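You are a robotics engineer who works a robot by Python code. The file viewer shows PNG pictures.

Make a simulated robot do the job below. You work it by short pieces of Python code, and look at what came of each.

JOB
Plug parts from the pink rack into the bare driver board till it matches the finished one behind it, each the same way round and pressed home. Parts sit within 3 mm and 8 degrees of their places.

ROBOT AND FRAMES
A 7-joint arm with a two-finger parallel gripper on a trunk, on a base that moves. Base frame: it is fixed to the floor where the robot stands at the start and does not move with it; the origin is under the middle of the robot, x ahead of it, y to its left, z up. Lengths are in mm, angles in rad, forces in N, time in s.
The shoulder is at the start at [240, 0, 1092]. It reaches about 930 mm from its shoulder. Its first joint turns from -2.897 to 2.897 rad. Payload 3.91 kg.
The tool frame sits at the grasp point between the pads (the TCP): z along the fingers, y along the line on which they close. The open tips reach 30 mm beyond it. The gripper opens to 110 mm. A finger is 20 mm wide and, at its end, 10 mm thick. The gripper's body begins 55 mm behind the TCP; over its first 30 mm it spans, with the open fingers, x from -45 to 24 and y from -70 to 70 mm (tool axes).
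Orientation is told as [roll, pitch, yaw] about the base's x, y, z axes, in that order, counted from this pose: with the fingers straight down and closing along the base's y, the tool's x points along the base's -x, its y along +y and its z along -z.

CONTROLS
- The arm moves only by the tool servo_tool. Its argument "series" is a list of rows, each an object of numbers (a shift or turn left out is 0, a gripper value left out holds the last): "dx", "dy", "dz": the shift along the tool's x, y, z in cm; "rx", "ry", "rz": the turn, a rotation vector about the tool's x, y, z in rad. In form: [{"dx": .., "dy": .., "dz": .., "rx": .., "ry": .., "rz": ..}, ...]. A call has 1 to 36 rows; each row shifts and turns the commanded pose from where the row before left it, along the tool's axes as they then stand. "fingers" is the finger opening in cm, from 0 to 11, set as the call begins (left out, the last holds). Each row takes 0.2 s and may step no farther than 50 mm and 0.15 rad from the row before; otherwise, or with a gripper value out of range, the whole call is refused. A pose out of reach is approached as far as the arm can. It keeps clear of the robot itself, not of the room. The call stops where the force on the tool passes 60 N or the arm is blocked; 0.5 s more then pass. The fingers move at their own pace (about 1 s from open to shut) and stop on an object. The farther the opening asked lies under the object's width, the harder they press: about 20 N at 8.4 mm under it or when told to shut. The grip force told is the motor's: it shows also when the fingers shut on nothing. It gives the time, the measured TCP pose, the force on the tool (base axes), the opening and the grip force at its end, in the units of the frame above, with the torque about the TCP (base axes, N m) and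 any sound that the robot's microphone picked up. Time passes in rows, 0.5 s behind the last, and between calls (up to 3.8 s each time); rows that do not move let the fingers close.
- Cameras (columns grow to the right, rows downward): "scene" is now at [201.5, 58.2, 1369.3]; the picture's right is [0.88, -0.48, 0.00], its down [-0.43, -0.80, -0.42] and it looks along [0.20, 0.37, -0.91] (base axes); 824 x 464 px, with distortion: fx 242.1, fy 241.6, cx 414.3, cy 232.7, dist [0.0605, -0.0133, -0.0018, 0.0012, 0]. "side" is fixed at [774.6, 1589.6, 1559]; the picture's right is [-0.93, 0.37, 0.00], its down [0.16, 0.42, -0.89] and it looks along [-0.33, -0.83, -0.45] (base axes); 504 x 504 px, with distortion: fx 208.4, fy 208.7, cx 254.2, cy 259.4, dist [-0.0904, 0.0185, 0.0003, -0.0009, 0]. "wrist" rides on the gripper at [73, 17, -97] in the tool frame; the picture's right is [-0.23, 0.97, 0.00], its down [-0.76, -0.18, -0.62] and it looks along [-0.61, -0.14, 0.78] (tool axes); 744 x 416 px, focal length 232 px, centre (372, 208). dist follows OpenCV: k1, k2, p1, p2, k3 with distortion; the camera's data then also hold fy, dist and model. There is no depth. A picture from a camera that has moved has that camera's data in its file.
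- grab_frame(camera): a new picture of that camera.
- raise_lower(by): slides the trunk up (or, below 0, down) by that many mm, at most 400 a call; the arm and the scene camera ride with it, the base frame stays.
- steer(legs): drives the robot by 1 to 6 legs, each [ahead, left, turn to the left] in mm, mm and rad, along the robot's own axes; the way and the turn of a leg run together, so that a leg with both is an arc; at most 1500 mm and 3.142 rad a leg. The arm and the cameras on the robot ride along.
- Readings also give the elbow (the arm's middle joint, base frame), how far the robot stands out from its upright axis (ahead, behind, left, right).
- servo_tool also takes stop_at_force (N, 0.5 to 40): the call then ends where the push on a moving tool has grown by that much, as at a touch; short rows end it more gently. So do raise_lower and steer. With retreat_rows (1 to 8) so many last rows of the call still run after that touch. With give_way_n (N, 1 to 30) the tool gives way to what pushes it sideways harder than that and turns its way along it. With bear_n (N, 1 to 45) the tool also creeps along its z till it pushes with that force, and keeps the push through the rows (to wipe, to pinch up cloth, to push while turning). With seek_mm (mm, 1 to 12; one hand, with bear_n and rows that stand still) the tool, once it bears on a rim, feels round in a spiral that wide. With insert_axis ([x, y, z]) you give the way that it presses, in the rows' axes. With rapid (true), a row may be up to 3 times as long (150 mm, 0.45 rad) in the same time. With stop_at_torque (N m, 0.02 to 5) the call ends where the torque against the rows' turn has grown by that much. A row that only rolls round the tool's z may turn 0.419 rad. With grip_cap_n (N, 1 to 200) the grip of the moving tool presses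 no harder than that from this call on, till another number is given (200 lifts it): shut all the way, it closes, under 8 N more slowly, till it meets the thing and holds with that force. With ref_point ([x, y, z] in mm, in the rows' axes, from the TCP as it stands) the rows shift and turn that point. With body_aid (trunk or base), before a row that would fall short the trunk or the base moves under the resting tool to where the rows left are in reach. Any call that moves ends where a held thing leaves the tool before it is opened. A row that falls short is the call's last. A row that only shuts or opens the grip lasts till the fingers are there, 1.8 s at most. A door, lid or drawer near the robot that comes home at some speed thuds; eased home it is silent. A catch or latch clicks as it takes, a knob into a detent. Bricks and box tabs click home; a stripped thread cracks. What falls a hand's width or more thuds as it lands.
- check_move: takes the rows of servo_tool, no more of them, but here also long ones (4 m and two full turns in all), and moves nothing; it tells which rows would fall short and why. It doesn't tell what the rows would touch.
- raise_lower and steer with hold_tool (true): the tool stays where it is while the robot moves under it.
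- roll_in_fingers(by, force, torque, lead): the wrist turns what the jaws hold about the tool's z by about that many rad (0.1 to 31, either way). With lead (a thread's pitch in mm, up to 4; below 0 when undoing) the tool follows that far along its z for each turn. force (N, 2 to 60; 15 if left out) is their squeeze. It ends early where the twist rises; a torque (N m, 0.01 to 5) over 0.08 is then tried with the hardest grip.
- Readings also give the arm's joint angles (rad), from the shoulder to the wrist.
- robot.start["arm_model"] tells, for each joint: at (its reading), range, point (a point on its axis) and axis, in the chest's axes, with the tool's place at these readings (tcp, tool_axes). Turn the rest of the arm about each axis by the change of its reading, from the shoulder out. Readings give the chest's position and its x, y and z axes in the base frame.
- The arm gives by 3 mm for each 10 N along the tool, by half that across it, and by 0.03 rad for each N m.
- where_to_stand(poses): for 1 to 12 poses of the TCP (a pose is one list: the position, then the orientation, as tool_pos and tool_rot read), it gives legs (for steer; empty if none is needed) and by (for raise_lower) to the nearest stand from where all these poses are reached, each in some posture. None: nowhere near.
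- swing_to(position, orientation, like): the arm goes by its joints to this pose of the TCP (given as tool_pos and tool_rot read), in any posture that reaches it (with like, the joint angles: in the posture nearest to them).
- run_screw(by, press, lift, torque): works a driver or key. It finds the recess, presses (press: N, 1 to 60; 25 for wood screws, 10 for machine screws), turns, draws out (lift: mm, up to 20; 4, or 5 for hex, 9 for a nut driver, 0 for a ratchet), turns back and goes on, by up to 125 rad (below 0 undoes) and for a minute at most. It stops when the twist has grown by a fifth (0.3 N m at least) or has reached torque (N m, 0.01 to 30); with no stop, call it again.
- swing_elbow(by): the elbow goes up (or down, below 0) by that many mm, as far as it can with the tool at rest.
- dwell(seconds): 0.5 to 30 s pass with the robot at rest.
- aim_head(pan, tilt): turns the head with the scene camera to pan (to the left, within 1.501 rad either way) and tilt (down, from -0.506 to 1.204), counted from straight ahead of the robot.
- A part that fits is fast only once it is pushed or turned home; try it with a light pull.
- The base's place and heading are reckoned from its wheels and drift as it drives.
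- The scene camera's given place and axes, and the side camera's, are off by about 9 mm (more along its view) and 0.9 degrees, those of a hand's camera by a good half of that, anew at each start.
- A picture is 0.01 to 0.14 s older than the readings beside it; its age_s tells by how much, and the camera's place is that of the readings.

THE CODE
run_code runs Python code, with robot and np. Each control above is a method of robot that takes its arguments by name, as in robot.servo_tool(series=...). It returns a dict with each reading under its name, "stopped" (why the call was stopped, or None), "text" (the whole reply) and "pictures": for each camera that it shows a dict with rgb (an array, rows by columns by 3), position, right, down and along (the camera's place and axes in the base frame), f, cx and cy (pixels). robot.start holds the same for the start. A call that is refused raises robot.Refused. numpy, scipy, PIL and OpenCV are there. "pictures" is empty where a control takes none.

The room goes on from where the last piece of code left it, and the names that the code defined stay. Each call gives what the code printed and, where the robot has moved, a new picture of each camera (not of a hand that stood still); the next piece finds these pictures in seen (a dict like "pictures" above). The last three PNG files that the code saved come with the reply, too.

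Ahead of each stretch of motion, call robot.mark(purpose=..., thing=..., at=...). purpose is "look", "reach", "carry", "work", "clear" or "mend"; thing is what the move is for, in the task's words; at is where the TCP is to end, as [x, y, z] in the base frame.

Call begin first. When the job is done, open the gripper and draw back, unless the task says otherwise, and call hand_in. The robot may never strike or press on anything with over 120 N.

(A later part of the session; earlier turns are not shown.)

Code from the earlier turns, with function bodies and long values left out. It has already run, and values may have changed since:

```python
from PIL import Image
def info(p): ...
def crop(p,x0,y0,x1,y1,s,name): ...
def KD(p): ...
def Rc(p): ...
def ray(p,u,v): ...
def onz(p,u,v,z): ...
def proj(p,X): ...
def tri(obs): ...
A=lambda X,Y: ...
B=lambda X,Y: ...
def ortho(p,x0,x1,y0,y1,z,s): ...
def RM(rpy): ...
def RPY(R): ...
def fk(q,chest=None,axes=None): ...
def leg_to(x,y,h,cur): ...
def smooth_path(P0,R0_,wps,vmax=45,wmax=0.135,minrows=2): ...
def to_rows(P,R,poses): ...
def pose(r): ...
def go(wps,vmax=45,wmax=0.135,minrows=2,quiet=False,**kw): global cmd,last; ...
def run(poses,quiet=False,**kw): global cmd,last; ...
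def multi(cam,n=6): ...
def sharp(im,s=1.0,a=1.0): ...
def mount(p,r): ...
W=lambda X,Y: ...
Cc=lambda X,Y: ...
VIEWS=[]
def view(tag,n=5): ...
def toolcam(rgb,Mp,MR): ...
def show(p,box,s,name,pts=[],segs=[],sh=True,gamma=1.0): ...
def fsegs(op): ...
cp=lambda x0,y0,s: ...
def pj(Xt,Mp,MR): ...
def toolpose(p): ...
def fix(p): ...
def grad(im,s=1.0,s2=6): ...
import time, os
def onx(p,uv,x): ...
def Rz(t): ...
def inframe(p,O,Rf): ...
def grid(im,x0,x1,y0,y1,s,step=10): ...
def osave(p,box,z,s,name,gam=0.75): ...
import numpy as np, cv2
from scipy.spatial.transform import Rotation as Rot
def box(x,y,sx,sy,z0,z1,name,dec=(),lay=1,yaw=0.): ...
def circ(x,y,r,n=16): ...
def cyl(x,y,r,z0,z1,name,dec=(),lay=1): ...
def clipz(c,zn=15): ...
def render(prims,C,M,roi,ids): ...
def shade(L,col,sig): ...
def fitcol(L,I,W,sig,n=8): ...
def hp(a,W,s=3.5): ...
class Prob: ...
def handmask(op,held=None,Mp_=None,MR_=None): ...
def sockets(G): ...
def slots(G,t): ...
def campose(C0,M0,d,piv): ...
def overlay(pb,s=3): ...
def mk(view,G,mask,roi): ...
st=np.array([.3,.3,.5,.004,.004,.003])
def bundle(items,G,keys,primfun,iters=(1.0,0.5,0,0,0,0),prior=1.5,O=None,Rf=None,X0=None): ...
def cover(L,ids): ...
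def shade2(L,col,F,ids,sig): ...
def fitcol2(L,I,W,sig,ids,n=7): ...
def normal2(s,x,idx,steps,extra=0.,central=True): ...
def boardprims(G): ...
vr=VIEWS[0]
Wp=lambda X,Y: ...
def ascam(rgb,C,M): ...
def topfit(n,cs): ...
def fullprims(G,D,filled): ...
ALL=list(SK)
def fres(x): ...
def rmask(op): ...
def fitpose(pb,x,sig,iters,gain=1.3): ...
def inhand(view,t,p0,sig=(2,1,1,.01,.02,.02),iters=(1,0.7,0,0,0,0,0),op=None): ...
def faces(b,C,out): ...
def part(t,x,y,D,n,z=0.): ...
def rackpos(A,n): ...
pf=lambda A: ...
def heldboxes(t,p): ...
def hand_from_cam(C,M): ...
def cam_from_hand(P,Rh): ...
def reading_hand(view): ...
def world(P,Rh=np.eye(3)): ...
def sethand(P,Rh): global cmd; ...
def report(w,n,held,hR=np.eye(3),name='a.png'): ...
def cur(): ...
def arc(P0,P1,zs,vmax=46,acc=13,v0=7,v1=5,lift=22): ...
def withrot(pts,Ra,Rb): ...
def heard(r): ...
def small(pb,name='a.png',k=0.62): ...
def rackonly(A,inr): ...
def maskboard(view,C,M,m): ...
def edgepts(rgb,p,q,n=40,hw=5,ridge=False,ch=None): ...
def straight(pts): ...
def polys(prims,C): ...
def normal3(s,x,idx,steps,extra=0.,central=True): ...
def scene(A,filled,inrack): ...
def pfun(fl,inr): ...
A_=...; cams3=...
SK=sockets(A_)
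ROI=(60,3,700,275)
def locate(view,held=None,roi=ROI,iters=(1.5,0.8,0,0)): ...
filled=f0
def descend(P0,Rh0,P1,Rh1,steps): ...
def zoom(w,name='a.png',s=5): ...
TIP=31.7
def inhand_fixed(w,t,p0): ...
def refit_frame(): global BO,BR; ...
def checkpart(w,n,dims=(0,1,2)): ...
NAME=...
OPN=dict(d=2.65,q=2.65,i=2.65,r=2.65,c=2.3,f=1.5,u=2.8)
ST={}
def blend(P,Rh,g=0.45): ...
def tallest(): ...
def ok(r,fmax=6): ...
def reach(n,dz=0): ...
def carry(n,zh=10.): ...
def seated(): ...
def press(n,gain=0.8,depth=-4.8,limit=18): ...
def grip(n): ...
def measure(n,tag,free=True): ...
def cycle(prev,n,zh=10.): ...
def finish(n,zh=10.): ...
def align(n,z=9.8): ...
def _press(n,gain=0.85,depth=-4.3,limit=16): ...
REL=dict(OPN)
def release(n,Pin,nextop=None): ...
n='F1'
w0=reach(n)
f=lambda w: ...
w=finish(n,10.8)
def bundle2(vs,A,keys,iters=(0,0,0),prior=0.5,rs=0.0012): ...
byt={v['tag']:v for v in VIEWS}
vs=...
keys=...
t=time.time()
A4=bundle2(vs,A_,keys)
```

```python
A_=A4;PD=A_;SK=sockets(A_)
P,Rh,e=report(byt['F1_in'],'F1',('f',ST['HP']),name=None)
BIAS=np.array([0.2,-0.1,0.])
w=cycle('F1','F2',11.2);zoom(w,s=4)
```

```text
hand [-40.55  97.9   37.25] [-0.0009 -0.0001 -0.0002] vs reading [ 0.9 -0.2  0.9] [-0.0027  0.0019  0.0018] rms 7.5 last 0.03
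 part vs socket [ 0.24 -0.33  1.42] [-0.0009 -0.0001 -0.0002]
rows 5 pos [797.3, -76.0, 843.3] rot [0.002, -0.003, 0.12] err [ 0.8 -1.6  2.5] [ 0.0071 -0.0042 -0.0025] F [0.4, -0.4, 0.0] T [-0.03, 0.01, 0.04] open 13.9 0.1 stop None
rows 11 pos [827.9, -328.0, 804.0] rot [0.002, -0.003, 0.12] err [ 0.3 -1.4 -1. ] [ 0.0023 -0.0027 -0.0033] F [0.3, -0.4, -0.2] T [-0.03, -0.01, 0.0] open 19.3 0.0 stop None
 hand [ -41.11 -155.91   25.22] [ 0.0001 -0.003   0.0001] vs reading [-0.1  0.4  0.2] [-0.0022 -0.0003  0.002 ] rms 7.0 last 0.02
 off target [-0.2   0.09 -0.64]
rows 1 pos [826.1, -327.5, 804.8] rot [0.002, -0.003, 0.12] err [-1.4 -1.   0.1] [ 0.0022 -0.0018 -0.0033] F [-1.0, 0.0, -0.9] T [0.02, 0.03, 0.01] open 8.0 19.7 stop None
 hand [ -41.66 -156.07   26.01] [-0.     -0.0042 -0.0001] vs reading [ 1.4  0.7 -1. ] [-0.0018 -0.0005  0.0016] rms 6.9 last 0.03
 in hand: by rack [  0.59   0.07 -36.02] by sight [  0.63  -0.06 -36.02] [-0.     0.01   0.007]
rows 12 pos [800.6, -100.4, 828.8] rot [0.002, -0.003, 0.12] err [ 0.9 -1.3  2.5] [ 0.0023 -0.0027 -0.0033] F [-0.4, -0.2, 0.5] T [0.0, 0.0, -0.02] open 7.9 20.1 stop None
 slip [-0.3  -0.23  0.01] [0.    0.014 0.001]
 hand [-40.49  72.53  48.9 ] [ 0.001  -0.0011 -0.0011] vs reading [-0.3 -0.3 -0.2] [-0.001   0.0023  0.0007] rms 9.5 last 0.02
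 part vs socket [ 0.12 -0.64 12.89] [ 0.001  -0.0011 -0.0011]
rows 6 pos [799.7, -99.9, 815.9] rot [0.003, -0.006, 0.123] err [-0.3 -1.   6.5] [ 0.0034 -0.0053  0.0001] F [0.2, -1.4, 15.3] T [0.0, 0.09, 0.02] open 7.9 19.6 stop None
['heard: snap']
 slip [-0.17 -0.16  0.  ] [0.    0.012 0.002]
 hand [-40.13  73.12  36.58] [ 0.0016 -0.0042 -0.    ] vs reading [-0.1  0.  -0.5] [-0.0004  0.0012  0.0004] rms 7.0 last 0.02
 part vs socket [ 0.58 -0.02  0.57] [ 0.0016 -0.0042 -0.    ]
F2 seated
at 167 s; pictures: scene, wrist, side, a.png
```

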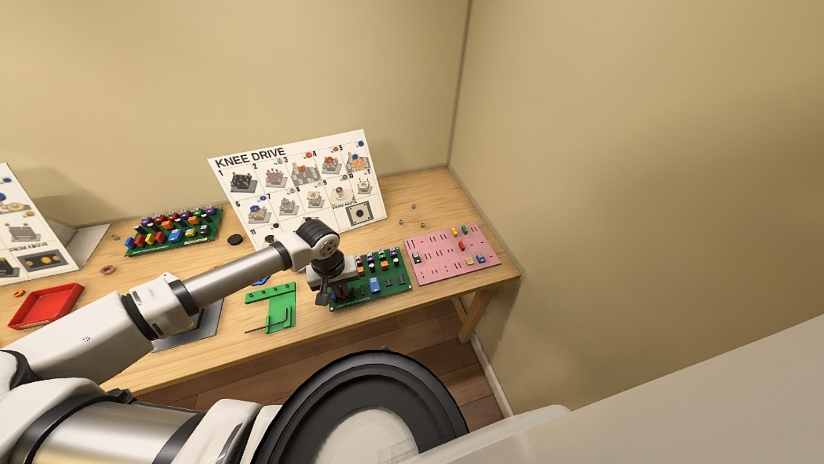

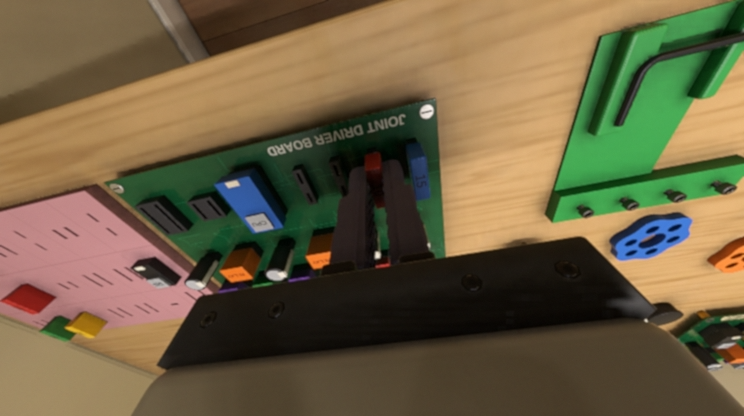

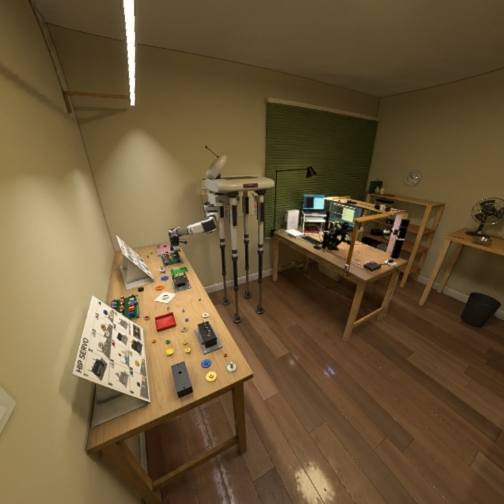

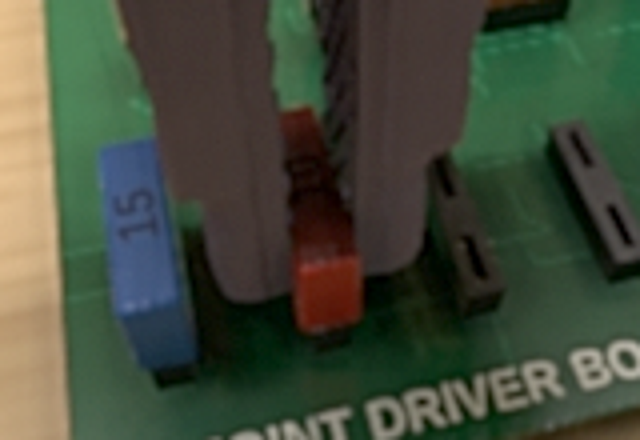

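```python
BIAS=np.array([0.3,-0.1,0.])
w=cycle('F2','F3',10.8);print('----');w=cycle('F3','F4',10.8);zoom(w,s=4)
```

```text
rows 5 pos [798.7, -98.9, 841.7] rot [0.004, -0.006, 0.123] err [-1.4  0.1  0.9] [ 0.0044 -0.0052  0.0001] F [-0.4, 0.4, 0.2] T [0.01, 0.01, 0.03] open 14.2 0.0 stop None
rows 14 pos [965.4, -464.6, 804.2] rot [0.005, -0.003, 0.12] err [ 0.2 -1.8 -0.8] [ 0.0053 -0.0024 -0.0032] F [-0.1, 0.7, 0.7] T [-0.01, 0.0, -0.01] open 18.8 0.2 stop None
 hand [  78.62 -309.82   25.75] [0.0031 0.0015 0.0004] vs reading [-0.6 -0.4  0.3] [-0.0014  0.0043  0.0013] rms 8.6 last 0.03
 off target [-0.35 -1.72 -0.11]
rows 2 pos [965.2, -463.8, 804.1] rot [0.005, -0.003, 0.12] err [ 0.2 -1.5 -0.8] [ 0.0044 -0.0029 -0.0034] F [0.0, -0.4, -0.6] T [0.0, -0.02, 0.03] open 8.0 20.1 stop None
 hand [  78.88 -308.39   25.11] [ 0.0032  0.0013 -0.0004] vs reading [ 0.3 -0.1 -0.7] [-0.0021  0.0046  0.0017] rms 9.1 last 0.02
 in hand: by rack [  0.13   0.18 -35.11] by sight [  0.29  -0.19 -35.11] [-0.     0.006  0.005]
rows 15 pos [802.9, -123.1, 825.4] rot [0.005, -0.003, 0.12] err [-0.3  0.7  0.4] [ 0.0053 -0.0024 -0.0032] F [0.1, -0.2, -0.2] T [-0.01, 0.02, 0.04] open 8.0 19.8 stop None
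 slip [-0.66  0.03  0.01] [0.    0.02  0.002]
 hand [-39.98  49.14  45.65] [ 0.0045 -0.0023  0.0012] vs reading [ 0.5 -0.2 -0. ] [-0.0012  0.0002  0.0034] rms 7.9 last 0.03
 part vs socket [ 0.27  1.09 10.54] [ 0.0045 -0.0023  0.0012]
rows 6 pos [803.2, -125.3, 814.2] rot [0.007, -0.004, 0.123] err [-0.5 -1.   4.6] [ 0.006  -0.0026 -0.0006] F [1.2, 2.3, 13.8] T [0.09, 0.01, 0.04] open 8.0 20.4 stop None
['heard: snap']
 slip [-0.55  0.03  0.01] [ 0.     0.015 -0.   ]
 hand [-40.04  47.75  35.66] [ 0.0067 -0.0051  0.0019] vs reading [ 0.2  0.4 -0. ] [-0.0005 -0.0015  0.0025] rms 6.5 last 0.03
 part vs socket [ 0.3  -0.22  0.55] [ 0.0067 -0.0051  0.0019]
F3 seated
----
rows 5 pos [802.2, -125.8, 841.4] rot [0.0, -0.001, 0.124] err [-1.3 -1.5  0.6] [-0.0013 -0.0005  0.0004] F [0.2, -0.1, 0.6] T [0.02, 0.0, -0.03] open 14.2 0.1 stop None
rows 13 pos [904.5, -470.7, 804.3] rot [0.002, -0.001, 0.122] err [-1.2 -0.6 -0.7] [ 0.0021 -0.0007 -0.0013] F [0.7, -0.5, 0.0] T [-0.03, 0.01, 0.02] open 18.8 0.0 stop None
 hand [  17.14 -307.75   25.99] [0.0002 0.0006 0.    ] vs reading [ 0.1 -0.1  0.1] [-0.0018  0.0022  0.0003] rms 9.0 last 0.01
 off target [-1.83  0.3   0.13]
rows 2 pos [906.4, -470.2, 805.7] rot [0.002, -0.001, 0.124] err [ 0.1 -0.3  0.7] [ 0.0021 -0.0009  0.0007] F [0.2, 0.9, -0.1] T [0.0, 0.0, 0.0] open 8.2 19.9 stop None
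 hand [  19.31 -307.16   25.79] [ 0.0002 -0.0003  0.0014] vs reading [-0.6  0.4 -0.8] [-0.0014  0.0006  0.0007] rms 9.0 last 0.02
 in hand: by rack [ -0.35  -0.9  -35.79] by sight [ -0.16  -0.22 -35.79] [0.    0.004 0.006]
rows 15 pos [807.9, -149.8, 825.7] rot [0.0, -0.001, 0.122] err [ 1.2 -1.2 -0. ] [ 0.0001 -0.001  -0.0013] F [0.4, 0.1, -0.1] T [-0.02, -0.02, 0.01] open 8.2 20.1 stop None
 slip [-0.15 -0.07  0.  ] [ 0.     0.012 -0.001]
 hand [-38.96  22.64  47.24] [ 0.0003 -0.0017  0.0015] vs reading [-0.2  0.4  0.3] [-0.0004  0.0003  0.0016] rms 6.7 last 0.02
 part vs socket [ 0.79 -0.55 11.45] [ 0.0003 -0.0017  0.0015]
rows 6 pos [806.7, -149.0, 814.5] rot [0.002, -0.003, 0.122] err [-0.  -0.5  4.7] [ 0.0022 -0.0022 -0.0017] F [-0.5, 0.6, 15.6] T [0.01, 0.06, -0.04] open 8.2 20.1 stop None
['heard: snap']
 slip [ 0.08  0.08 -0.  ] [0.    0.01  0.001]
 hand [-39.5   23.    36.16] [ 0.0021 -0.0027  0.0012] vs reading [0.2 0.7 0.1] [0.0005 0.0006 0.0019] rms 7.0 last 0.02
 part vs socket [ 0.29 -0.13  0.38] [ 0.0021 -0.0027  0.0012]
F4 seated
at 187 s; pictures: scene, wrist, side, a.png
```

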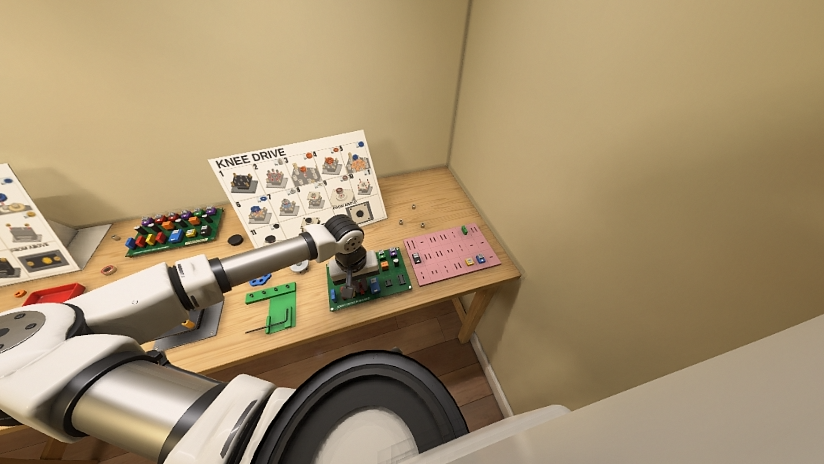

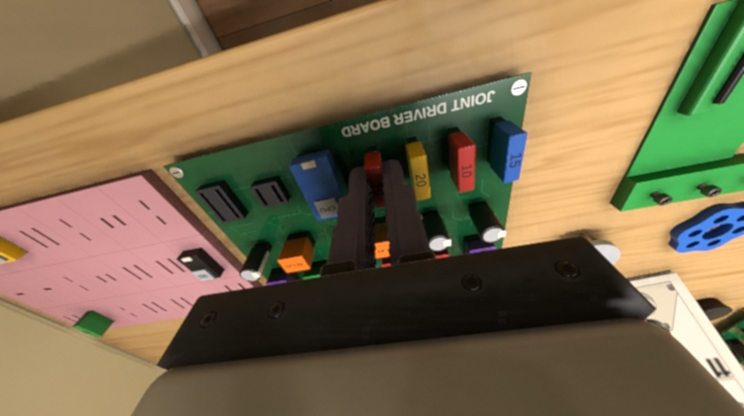

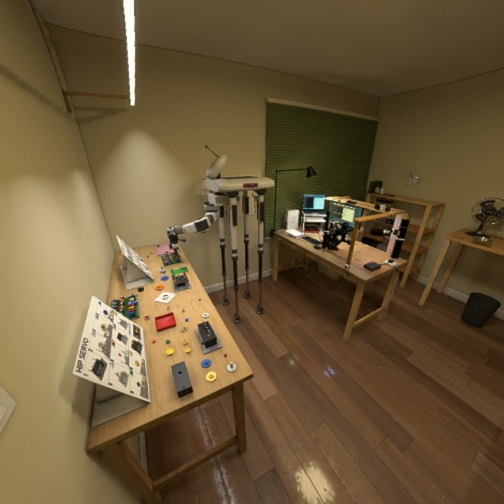

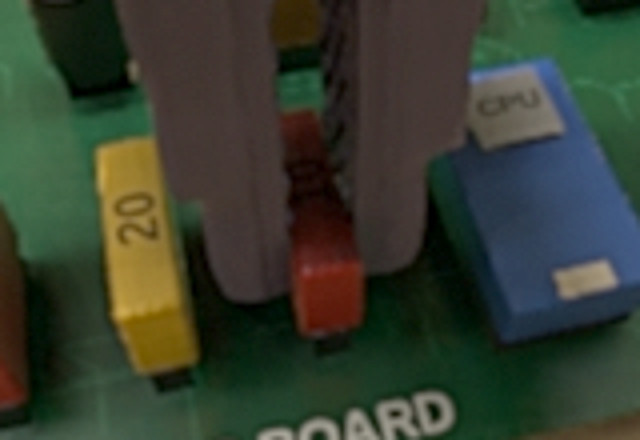

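```python
BIAS=np.array([0.2,-0.05,0.])
w=cycle('F4','F6',10.8);zoom(w,s=4)
```

```text
rows 5 pos [808.1, -148.8, 840.4] rot [0.002, -0.003, 0.122] err [ 1.2 -0.2 -0.4] [ 0.0022 -0.0022 -0.0017] F [0.6, -0.1, 0.1] T [0.02, -0.02, -0.01] open 14.0 0.2 stop None
rows 13 pos [846.4, -477.5, 803.9] rot [0.003, -0.004, 0.123] err [ 0.3 -0.1 -0.4] [ 0.0035 -0.0036 -0.0002] F [-0.6, -0.4, 0.5] T [-0.02, 0.03, -0.01] open 26.0 0.2 stop None
 hand [ -41.85 -308.34   24.86] [ 0.0007 -0.0046 -0.0011] vs reading [-0.3 -0.4 -0.2] [-0.0018 -0.0008 -0.0002] rms 6.1 last 0.02
 off target [-0.82 -0.34 -0.3 ]
rows 1 pos [846.3, -477.5, 804.0] rot [0.001, -0.004, 0.123] err [ 0.5  0.1 -0.2] [ 0.0011 -0.0025  0.0001] F [-0.6, -1.0, 0.4] T [-0.01, 0.0, 0.01] open 19.1 20.3 stop None
 hand [ -42.12 -308.28   24.69] [ 0.0004 -0.0047 -0.0014] vs reading [-0.5 -0.3 -0.4] [-0.001  -0.0009 -0.0004] rms 6.1 last 0.04
 in hand: by rack [  0.92   0.27 -34.7 ] by sight [ 4.30e-01  2.00e-02 -3.47e+01] [ 0.     0.004 -0.001]
rows 13 pos [815.7, -224.6, 826.1] rot [0.001, -0.004, 0.123] err [ 0.5 -0.4  1.5] [ 0.0015 -0.0038 -0.0003] F [-0.5, -0.6, 0.0] T [0.01, 0.0, 0.05] open 18.9 19.6 stop None
 slip [ 0.24 -0.14  0.  ] [ 0.     0.016 -0.003]
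 hand [-40.34 -52.97  46.36] [ 0.0008 -0.0049  0.0001] vs reading [-0.4  0.2 -0.4] [-0.0005 -0.0009 -0.0002] rms 10.8 last 0.03
 part vs socket [ 0.46 -0.04 11.67] [ 0.0008 -0.0049  0.0001]
rows 6 pos [814.7, -224.6, 814.9] rot [0.003, -0.005, 0.123] err [-0.3 -0.3  6.4] [ 0.0032 -0.0032 -0.0003] F [-1.1, -0.5, 15.0] T [0.0, 0.05, -0.03] open 18.9 19.7 stop None
['heard: snap']
 slip [ 0.33 -0.05  0.  ] [0.    0.006 0.002]
 hand [-40.84 -52.94  34.84] [ 0.0016 -0.0067  0.0011] vs reading [ 0.3  0.3 -1. ] [-0.0007 -0.0019  0.0015] rms 10.6 last 0.03
 part vs socket [0.02 0.02 0.14] [ 0.0016 -0.0067  0.0011]
F6 seated
at 197 s; pictures: scene, wrist, side, a.png
```

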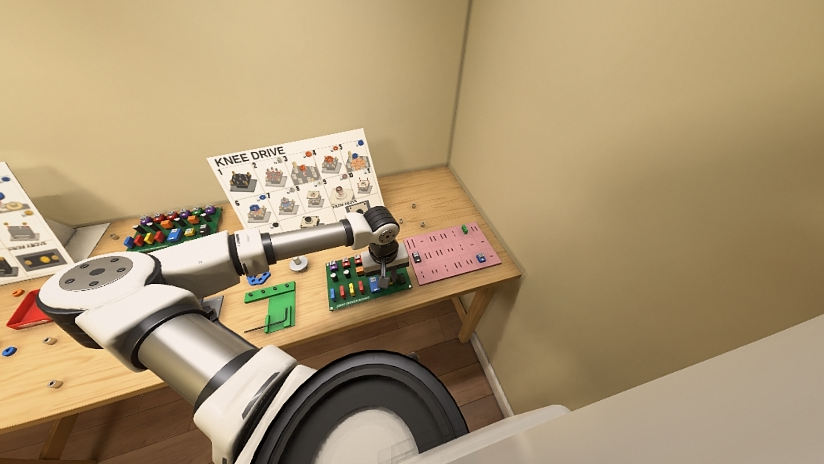

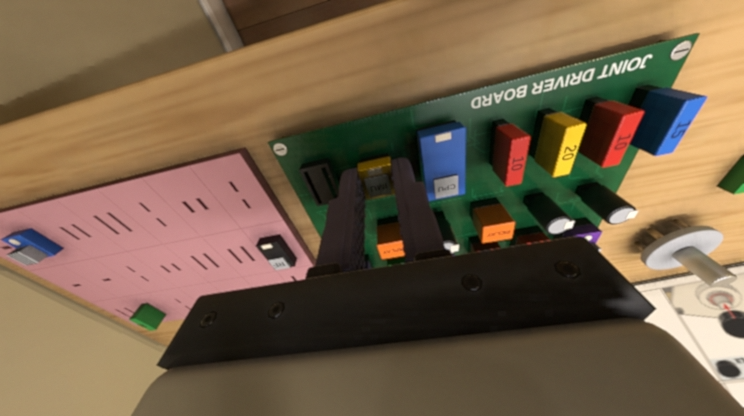

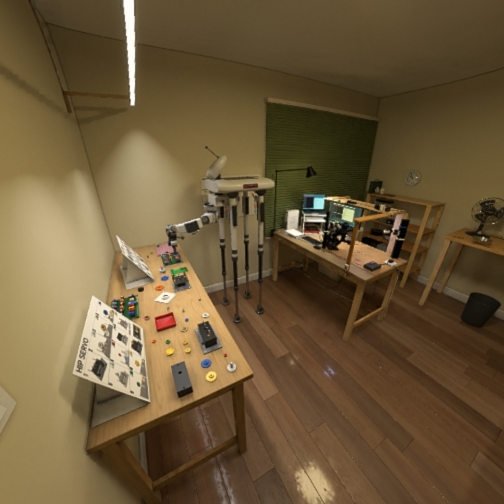

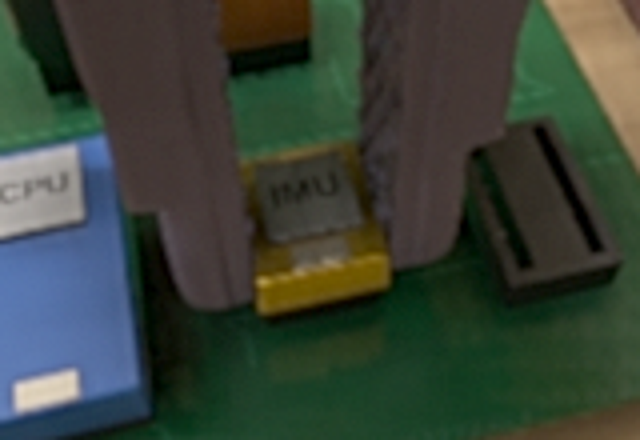

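```python
w=cycle('F6','F7',10.8);zoom(w,s=4)
```

```text
rows 2 pos [815.1, -224.6, 814.8] rot [0.006, 0.004, 0.123] err [ 0.1 -0.3  0.5] [ 0.005   0.0061 -0.0003] F [0.1, 0.3, 0.3] T [0.0, -0.02, 0.01] open 26.0 0.1 stop None
rows 10 pos [887.3, -319.8, 804.7] rot [0.006, 0.004, 0.123] err [ 0.2 -0.6  0.4] [ 0.0055  0.0047 -0.0003] F [-0.6, -0.3, -0.9] T [-0.02, 0.02, 0.02] open 26.0 0.0 stop None
 hand [  20.03 -156.43   26.24] [0.0034 0.0036 0.0003] vs reading [0.7 0.  1. ] [-0.0022  0.      0.0007] rms 10.6 last 0.02
 off target [ 0.94 -0.39  1.08]
rows 2 pos [887.4, -319.8, 802.6] rot [0.006, 0.004, 0.123] err [-0.2 -0.4 -1.3] [ 0.0046  0.0035 -0.0004] F [0.6, 0.7, 0.5] T [0.03, 0.03, 0.01] open 19.0 20.2 stop None
 hand [  19.33 -156.34   23.91] [ 0.0044  0.0042 -0.0003] vs reading [-0.  -0.1 -0.3] [-0.0016 -0.0005  0.0006] rms 10.7 last 0.03
 in hand: by rack [ -0.1    0.14 -33.92] by sight [ -0.59  -0.2  -33.91] [-0.     0.009  0.01 ]
rows 9 pos [820.4, -261.7, 823.7] rot [0.006, 0.004, 0.123] err [-0.5  0.1 -0.1] [ 0.0055  0.0047 -0.0003] F [-0.7, 0.5, 0.4] T [0.02, -0.02, 0.01] open 19.0 20.5 stop None
 slip [ 0.16 -0.03 -0.01] [-0.    -0.002  0.008]
 hand [-40.05 -89.84  44.34] [0.0036 0.0009 0.0007] vs reading [ 0.3  0.8 -1. ] [-0.0021 -0.0033  0.0011] rms 11.8 last 0.02
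 part vs socket [-0.48  1.18 10.42] [0.0036 0.0009 0.0007]
rows 6 pos [820.7, -262.7, 813.3] rot [0.006, 0.004, 0.123] err [-0.5 -0.4  4.8] [ 0.0044  0.0043 -0.0005] F [-1.3, 0.6, 13.9] T [0.03, 0.1, -0.04] open 19.0 20.1 stop None
['heard: snap']
 slip [ 0.24 -0.02 -0.01] [-0.    -0.006  0.007]
 hand [-39.35 -90.92  34.13] [0.0043 0.0007 0.0001] vs reading [ 0.1  0.7 -0.7] [-0.0018 -0.0032  0.0007] rms 11.5 last 0.01
 part vs socket [0.23 0.13 0.21] [0.0043 0.0007 0.0001]
F7 seated
at 205 s; pictures: scene, wrist, side, a.png
```

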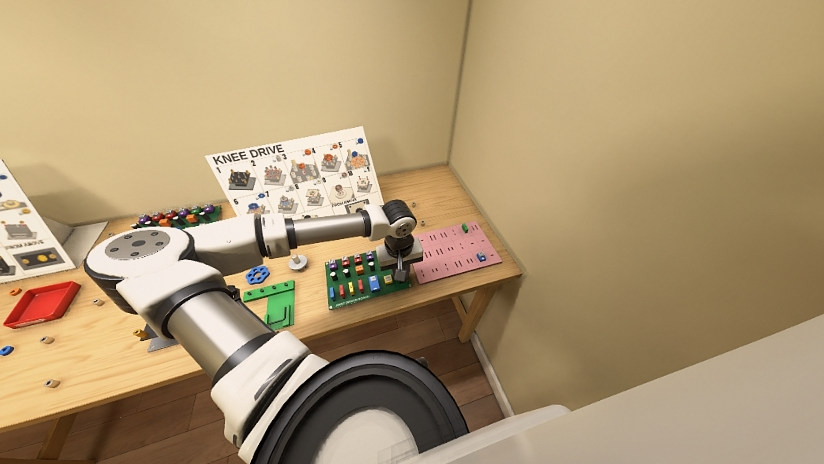

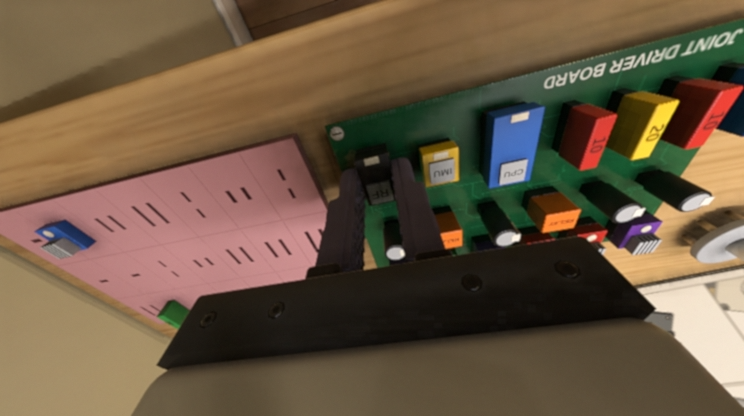

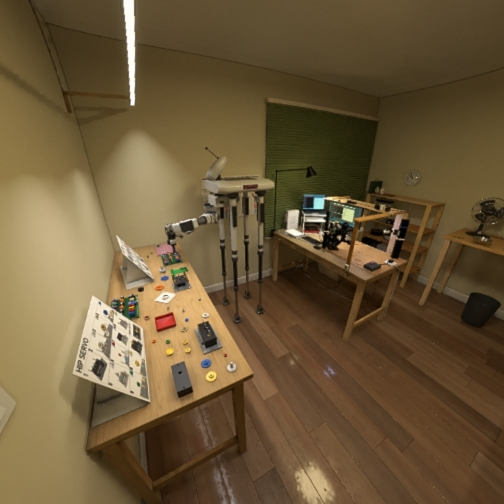

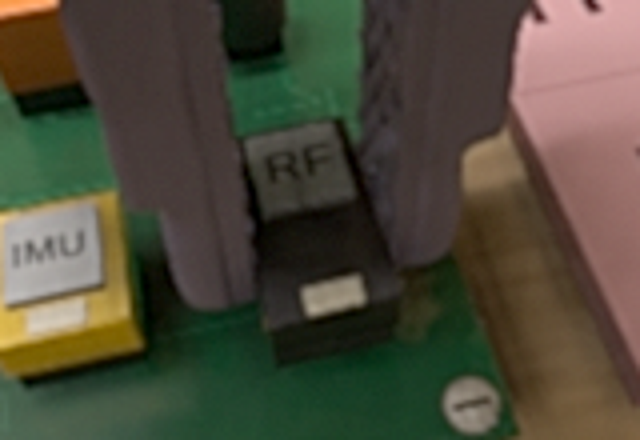

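```python
assert seated()
Pr,Rr=hand_from_cam(*cams3[5]);print(Pr,Rot.from_matrix(Rr).as_rotvec())
release('F7',ST['P'],None)
robot.mark(purpose="clear", thing="driver board", at=list(world(Pr)[0]))
Pc,Rc_=cur()
r=go([world(Pc*.75+Pr*.25+[0,0,16],Rot.from_rotvec(0.25*Rot.from_matrix(Rr).as_rotvec()).as_matrix()),world(Pr,Rr)],vmax=30,quiet=True,fingers=11)
wf=view('final',8);P,Rh,pb=locate(wf,roi=(190,3,590,230))
g=lambda v:cv2.resize((255*(sharp(v['rgb'])/255.)**0.85).astype(np.uint8)[0:225,195:585][::-1,::-1],None,fx=3.3,fy=3.3,interpolation=cv2.INTER_CUBIC)
Image.fromarray(np.vstack([g(vr),g(wf)])).save('a.png')
```

```text
[ 6.73855124 -9.14065849 89.40563853] [0.00068507 0.00550273 0.22647061]
rows 5 pos [821.0, -261.7, 841.7] rot [0.003, -0.002, 0.122] err [-0.1  0.3  0.9] [ 0.0022 -0.002  -0.0015] F [-0.5, 0.6, -0.5] T [0.03, 0.02, 0.0] open 25.9 0.2 stop None
rows 5 pos [857.5, -176.2, 869.0] rot [-0.001, 0.006, 0.348] err [ 0.7 -1.2  0.5] [-0.0024 -0.0002 -0.0017] F [-0.2, -0.2, -0.1] T [-0.01, 0.02, 0.0] open 109.9 0.0 stop None
 hand [ 7.07 -9.47 89.09] [-9.000e-04  1.000e-04  2.254e-01] vs reading [-0.2  0.4 -0.3] [ 0.0008 -0.0051  0.001 ] rms 9.1 last 0.04
at 208 s; pictures: scene, wrist, side, a.png
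```

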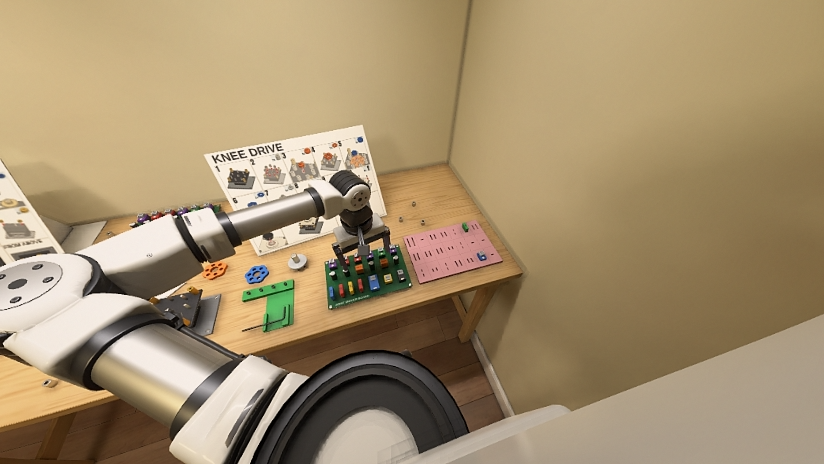

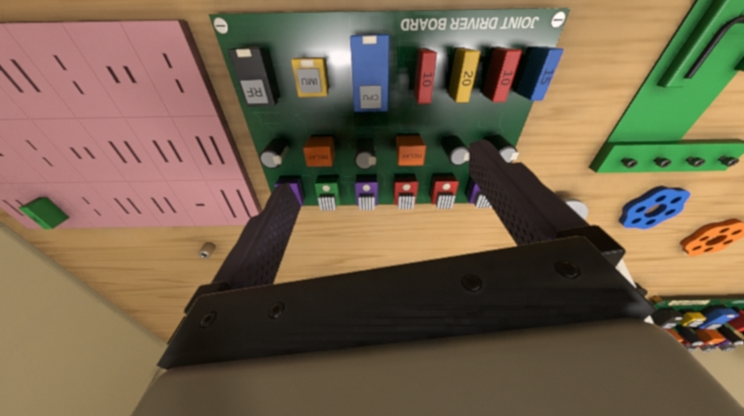

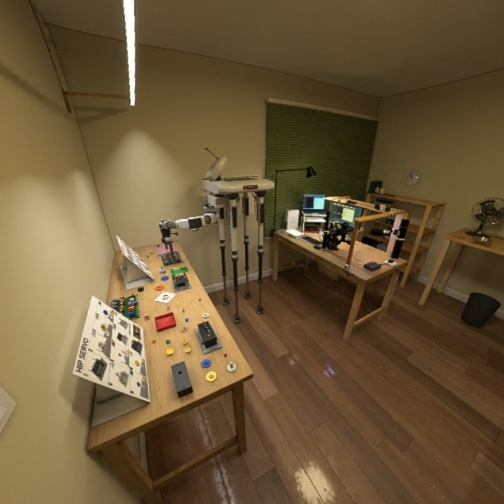

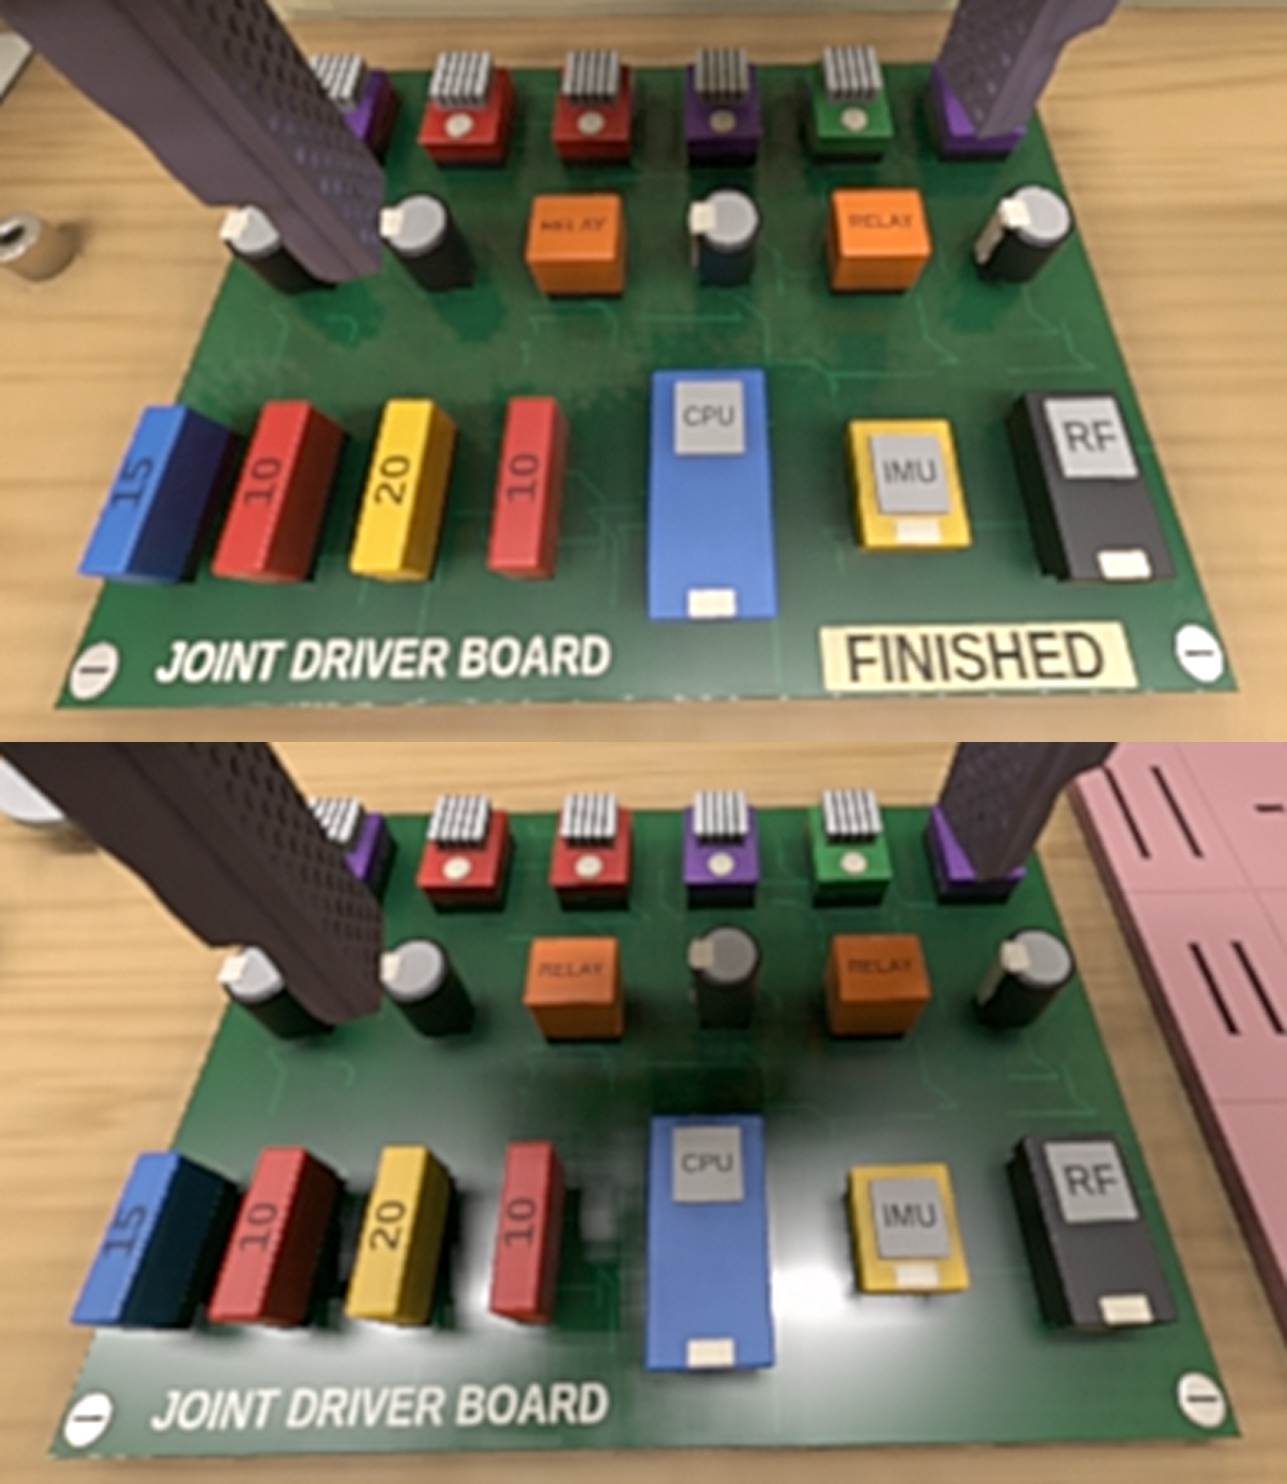

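```python
vr2=dict(vr);vr2.update(mask=handmask(110),filled=ALL,inrack=[])
C0,M0=cams3[5];prs=fullprims(A_,A_,ALL)
pb=Prob(vr['rgb'],vr2['mask'],(200,4,580,222),lambda x:(prs,*campose(C0,M0,x,np.zeros(3))));x=fitpose(pb,np.zeros(6),(2,2,2,.004,.004,.004),(0.7,0,0,0));vr2['cam']=campose(C0,M0,x,np.zeros(3))
for n in ALL:
    a=checkpart(vr2,n)[0];b=checkpart(wf,n)[0];print(n,a.round(1),b.round(1),(b-a).round(1))
byt={v['tag']:v for v in VIEWS}
ims=[]
for k in('F7_hover','F7_in','M1_hover','F1_hover','M6_in','F2_in'):
    v=byt[k]
    print(k,[(n,checkpart(v,n)[0].round(1).tolist()) for n in('F5','F6') if n in v['filled']])
for k in('F7_in','M1_in'):
    v=byt[k];p=ascam(v['rgb'],*v['cam']);x,y,t=SK['F5'];u=proj(p,[x,y,0])[0].astype(int);L,W_=A_['UL']/2,A_['UW']/2
    c=[[x+a*L,y+b*W_] for a,b in[(1,1),(-1,1),(-1,-1),(1,-1),(1,1)]];segs=[([*c[i],z],[*c[i+1],z]) for i in range(4) for z in(0,)]
    bx=(u[0]-65,u[1]-55,u[0]+65,u[1]+55);ims.append(np.vstack([show(p,bx,5,None,gamma=0.5)[::-1,::-1],show(p,bx,5,None,segs=segs,gamma=0.5)[::-1,::-1]]))
Image.fromarray(np.hstack(ims)).save('a.png')
```

```text
B1 [-0.3  0.1 -0. ] [-0.2  0.1 -0.5] [ 0.1 -0.1 -0.5]
M1 [-0.2  0.1  0. ] [ 0.  -0.  -0.5] [ 0.2 -0.1 -0.6]
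B2 [-0.4  0.1  0.6] [-0.2 -0.   0.2] [ 0.2 -0.2 -0.4]
M2 [-0.2  0.   0.2] [-0.2  0.1 -0.4] [ 0.   0.  -0.6]
B3 [-0.2  0.1  0.1] [-0.2 -0.1  0.3] [ 0.  -0.1  0.2]
M3 [-0.7 -0.2  1.9] [-0.5 -0.3  1.7] [ 0.2 -0.1 -0.1]
B4 [-0.1 -0.  -0.3] [-0.1 -0.1  0.2] [-0.  -0.1  0.5]
M4 [-0.5 -0.   0.9] [ 0.1 -0.2  3.2] [ 0.6 -0.2  2.4]
B5 [-0.3 -0.2  0.1] [-0.3 -0.3 -0. ] [ 0.  -0.1 -0.2]
M5 [-0.9  0.3  2.3] [-0.6 -0.   1.1] [ 0.3 -0.3 -1.2]
B6 [-0.1 -0.  -0.8] [-0.1 -0.1 -0.1] [-0.  -0.   0.7]
M6 [-0.3  0.1  0.4] [-0.4 -0.1  0.6] [-0.2 -0.2  0.2]
F1 [-0.3 -0.3  0.7] [-0.5 -0.1  0.5] [-0.2  0.2 -0.2]
F2 [-0.3 -0.6  2. ] [-0.1 -0.3  1. ] [ 0.2  0.3 -0.9]
F3 [-0.4 -0.9  3.1] [-0.1 -0.2  1.4] [ 0.3  0.7 -1.8]
F4 [-0.3 -0.4  2.8] [ 0.3 -0.1 -0.3] [ 0.6  0.3 -3.1]
F5 [ 0.3 -0.  -0.9] [-0.1 -0.1 -1.6] [-0.4 -0.1 -0.6]
F6 [-0.3  0.3  1.8] [ 0.1 -0.1 -0.1] [ 0.5 -0.4 -1.9]
F7 [-0.1 -0.   0.2] [ 0.1 -0.   0.2] [0.2 0.  0.1]
F7_hover [('F5', [-0.1, -0.1, -0.0]), ('F6', [-0.1, -0.1, 1.0])]
F7_in [('F5', [0.0, -0.1, -0.2]), ('F6', [0.0, -0.1, 0.6])]
M1_hover [('F5', [0.0, 0.2, 0.1])]
F1_hover [('F5', [0.1, 0.2, -0.2])]
M6_in [('F5', [0.3, 0.6, -1.1])]
F2_in [('F5', [-0.0, 0.2, 0.4])]
at 208 s; pictures: a.png
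```

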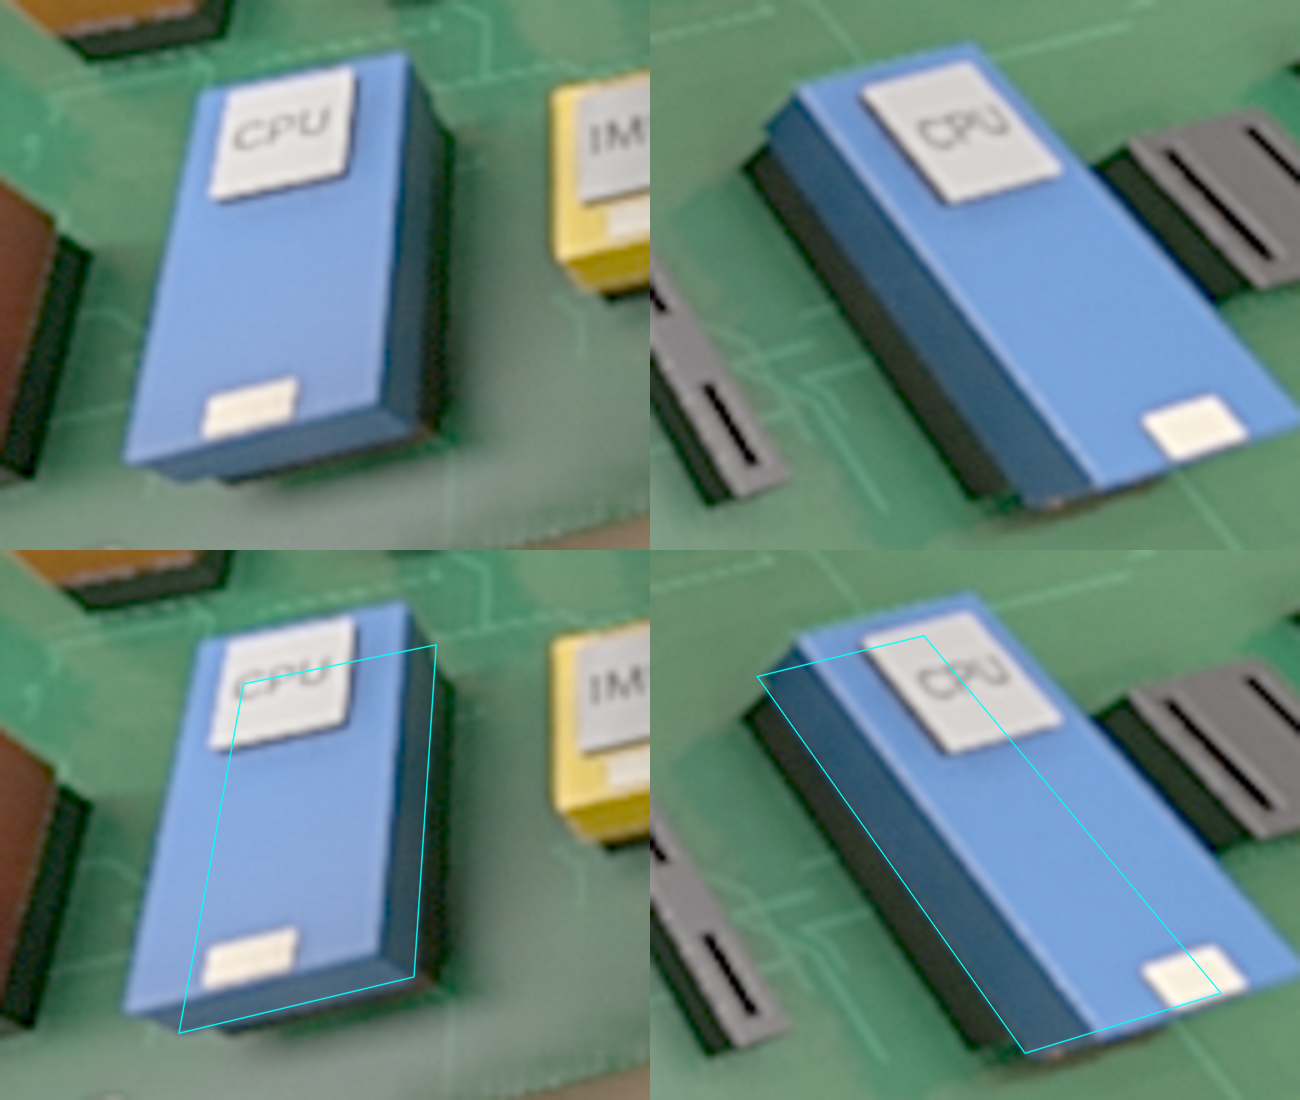

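```python
Pc,Rc_=cur();Pe=np.array([-75,-15,190.])
robot.mark(purpose="clear", thing="driver board", at=list(world(Pe)[0]))
r=go([world(Pe,Rc_)],vmax=35,quiet=True)
late=[v for v in VIEWS if 'cam' in v and 'filled' in v and v['tag'][0] in 'MFfm' and v['tag']!='final']
for n in ALL:
    out=[]
    for v in late:
        if n not in v['filled']: continue
        C,M=v['cam'];x,y,t=SK[n];uv=pj(np.array([[x+a,y+b,z] for a in(-10,10) for b in(-9,9) for z in(0,15)]),C,M).round().astype(int)
        if uv.min()<6 or uv[:,0].max()>738 or uv[:,1].max()>410 or v['mask'][uv[:,1],uv[:,0]].min()==0 or not 55<abs(C[1]-y)<190: continue
        out.append(v)
    out=out[-4:];print(n,[round(float(checkpart(v,n)[0][2]),1) for v in out])
s=multi('scene',3);crop(s,315,210,515,320,6,'a.png')
```

```text
rows 5 pos [776.8, -188.7, 968.1] rot [0.002, 0.003, 0.345] err [ 0.4  2.1 -1. ] [ 0.0015 -0.002  -0.0047] F [-0.6, -0.3, -0.3] T [0.02, -0.03, -0.01] open 109.9 0.0 stop None
B1 [-0.3, -0.5, -0.5, -0.4]
M1 [-0.3, -0.3, -0.0, 0.1]
B2 [-0.0, 0.0, -0.1, 0.1]
M2 [0.0, -0.1, -0.0, -0.1]
B3 [-0.1, -0.2, -0.2, 0.3]
M3 [1.1, 0.6, 0.9, 0.8]
B4 [-0.1, -0.1, -0.2, 0.1]
M4 [-0.1, -0.1, 2.8, 1.9]
B5 [-0.1, -0.1, -0.5, -0.2]
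M5 [0.6, 0.6, 1.0, 1.2]
B6 [-0.1, -0.2, -0.3, -0.1]
M6 [0.2, 0.3, 0.3]
F1 [0.7, 0.6, 0.1, 0.2]
F2 [1.0, 1.0, 0.7]
F3 [2.3, 2.0, 1.4, 1.0]
F4 [1.8, 1.7, 1.3, 1.2]
F5 [0.4, 0.3, -0.0, -0.2]
F6 []
F7 []
at 209 s; pictures: scene, wrist, side, a.png
```

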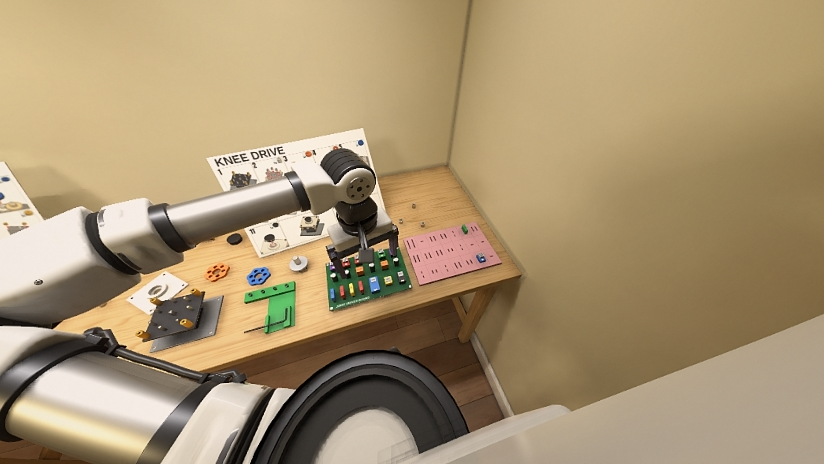

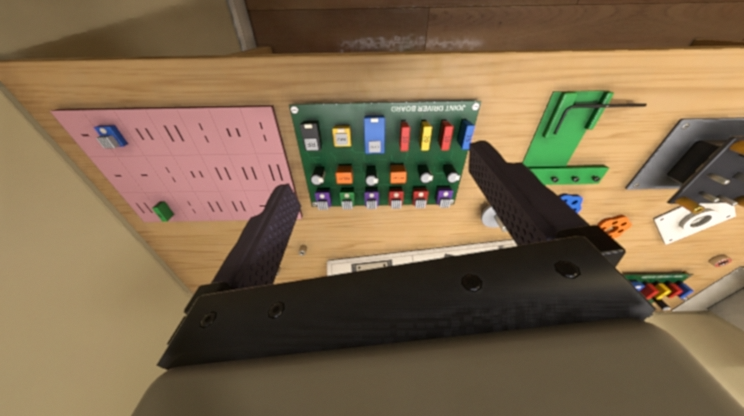

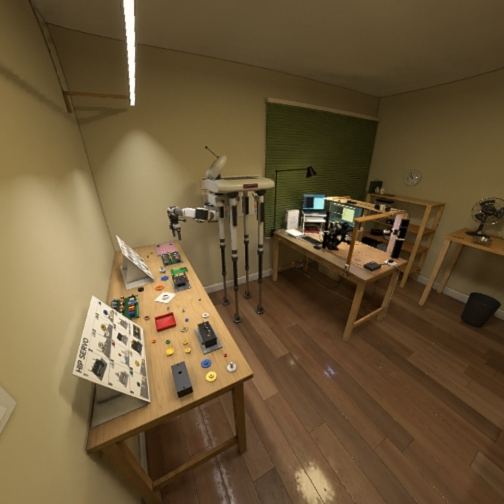

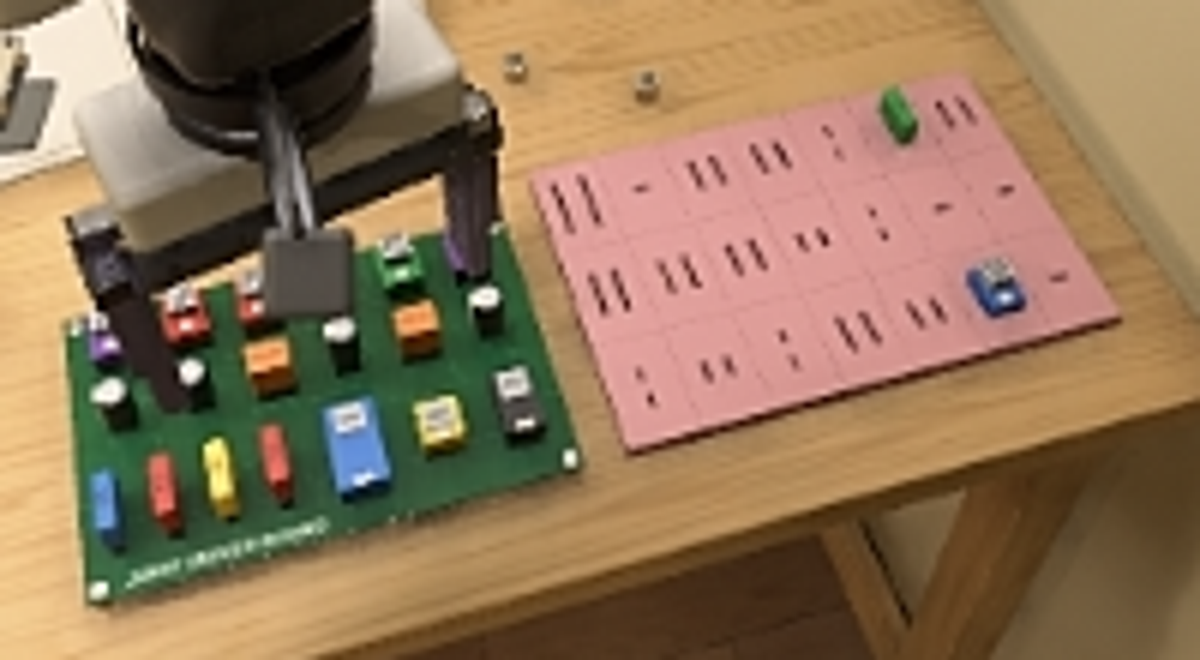

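```python
we=view('end',8);P,Rh,pb=locate(we,roi=(40,60,520,240))
ims=[];n='M4';x,y,t=SK[n]
for v in VIEWS:
    if 'cam' not in v or n not in v.get('filled',[]): continue
    C,M=v['cam'];uv=pj(np.array([[x,y,23],[x,y,0]]),C,M).round().astype(int)
    if uv.min()<30 or uv[:,0].max()>714 or uv[:,1].max()>380 or v['mask'][uv[:,1],uv[:,0]].min()==0: continue
    q,pb=checkpart(v,n);print(v['tag'],q.round(1),C.round())
    if v['tag'] in('M5_in','M6_in','F1_in','F2_in','F6_hover','F7_hover','F7_in','final','m1_at','f5_at'):
        p=ascam(v['rgb'],C,M);u=uv.mean(0).astype(int);c=circ(x,y,7.4,24);segs=[([*c[i],23],[*c[(i+1)%24],23]) for i in range(24)]
        im=show(p,(u[0]-28,u[1]-28,u[0]+28,u[1]+28),6,None,segs=segs,gamma=0.55)[::-1,::-1].copy();cv2.putText(im,v['tag'],(5,20),0,0.7,(255,255,0),2);ims.append(im)
while len(ims)%4: ims.append(np.zeros_like(ims[0]))
Image.fromarray(np.vstack([np.hstack(ims[i:i+4]) for i in range(0,len(ims),4)])).save('a.png')
```

```text
hand [-73.62 -13.72 190.01] [0.     0.0005 0.2242] vs reading [ 0.8 -0.3  1. ] [-0.0007 -0.003   0.0016] rms 7.7 last 0.03
M5_hover [ 0.2 -0.   3.2] [-61. -41. 141.]
M5_hover2 [ 0.3 -0.1  3.1] [-63. -40. 139.]
M5_in [ 0.1 -0.2  3. ] [-64. -41. 131.]
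M6_hover [ 0.3 -0.   2.2] [-64. -78. 141.]
M6_in [0.5 0.  1.4] [-65. -77. 131.]
F1_hover [ 0.1 -0.   2.5] [-114.  113.  140.]
F1_hover2 [ 0.2 -0.   2.6] [-115.  113.  139.]
F2_hover [0.3 0.1 2.9] [-116.   86.  143.]
m1_at [ 0.1  0.2 -0.1] [ -55. -144.  121.]
m1_grip [ 0.2  0.2 -0.1] [ -55. -143.  119.]
F7_hover [ 0.1 -0.1  2.8] [-115.  -77.  139.]
F7_in [ 0.1 -0.1  1.9] [-114.  -78.  129.]
final [ 0.1 -0.2  3.2] [-69. -13. 184.]
end [0.2 0.1 3.5] [-150.  -17.  285.]
at 209 s; pictures: a.png
```

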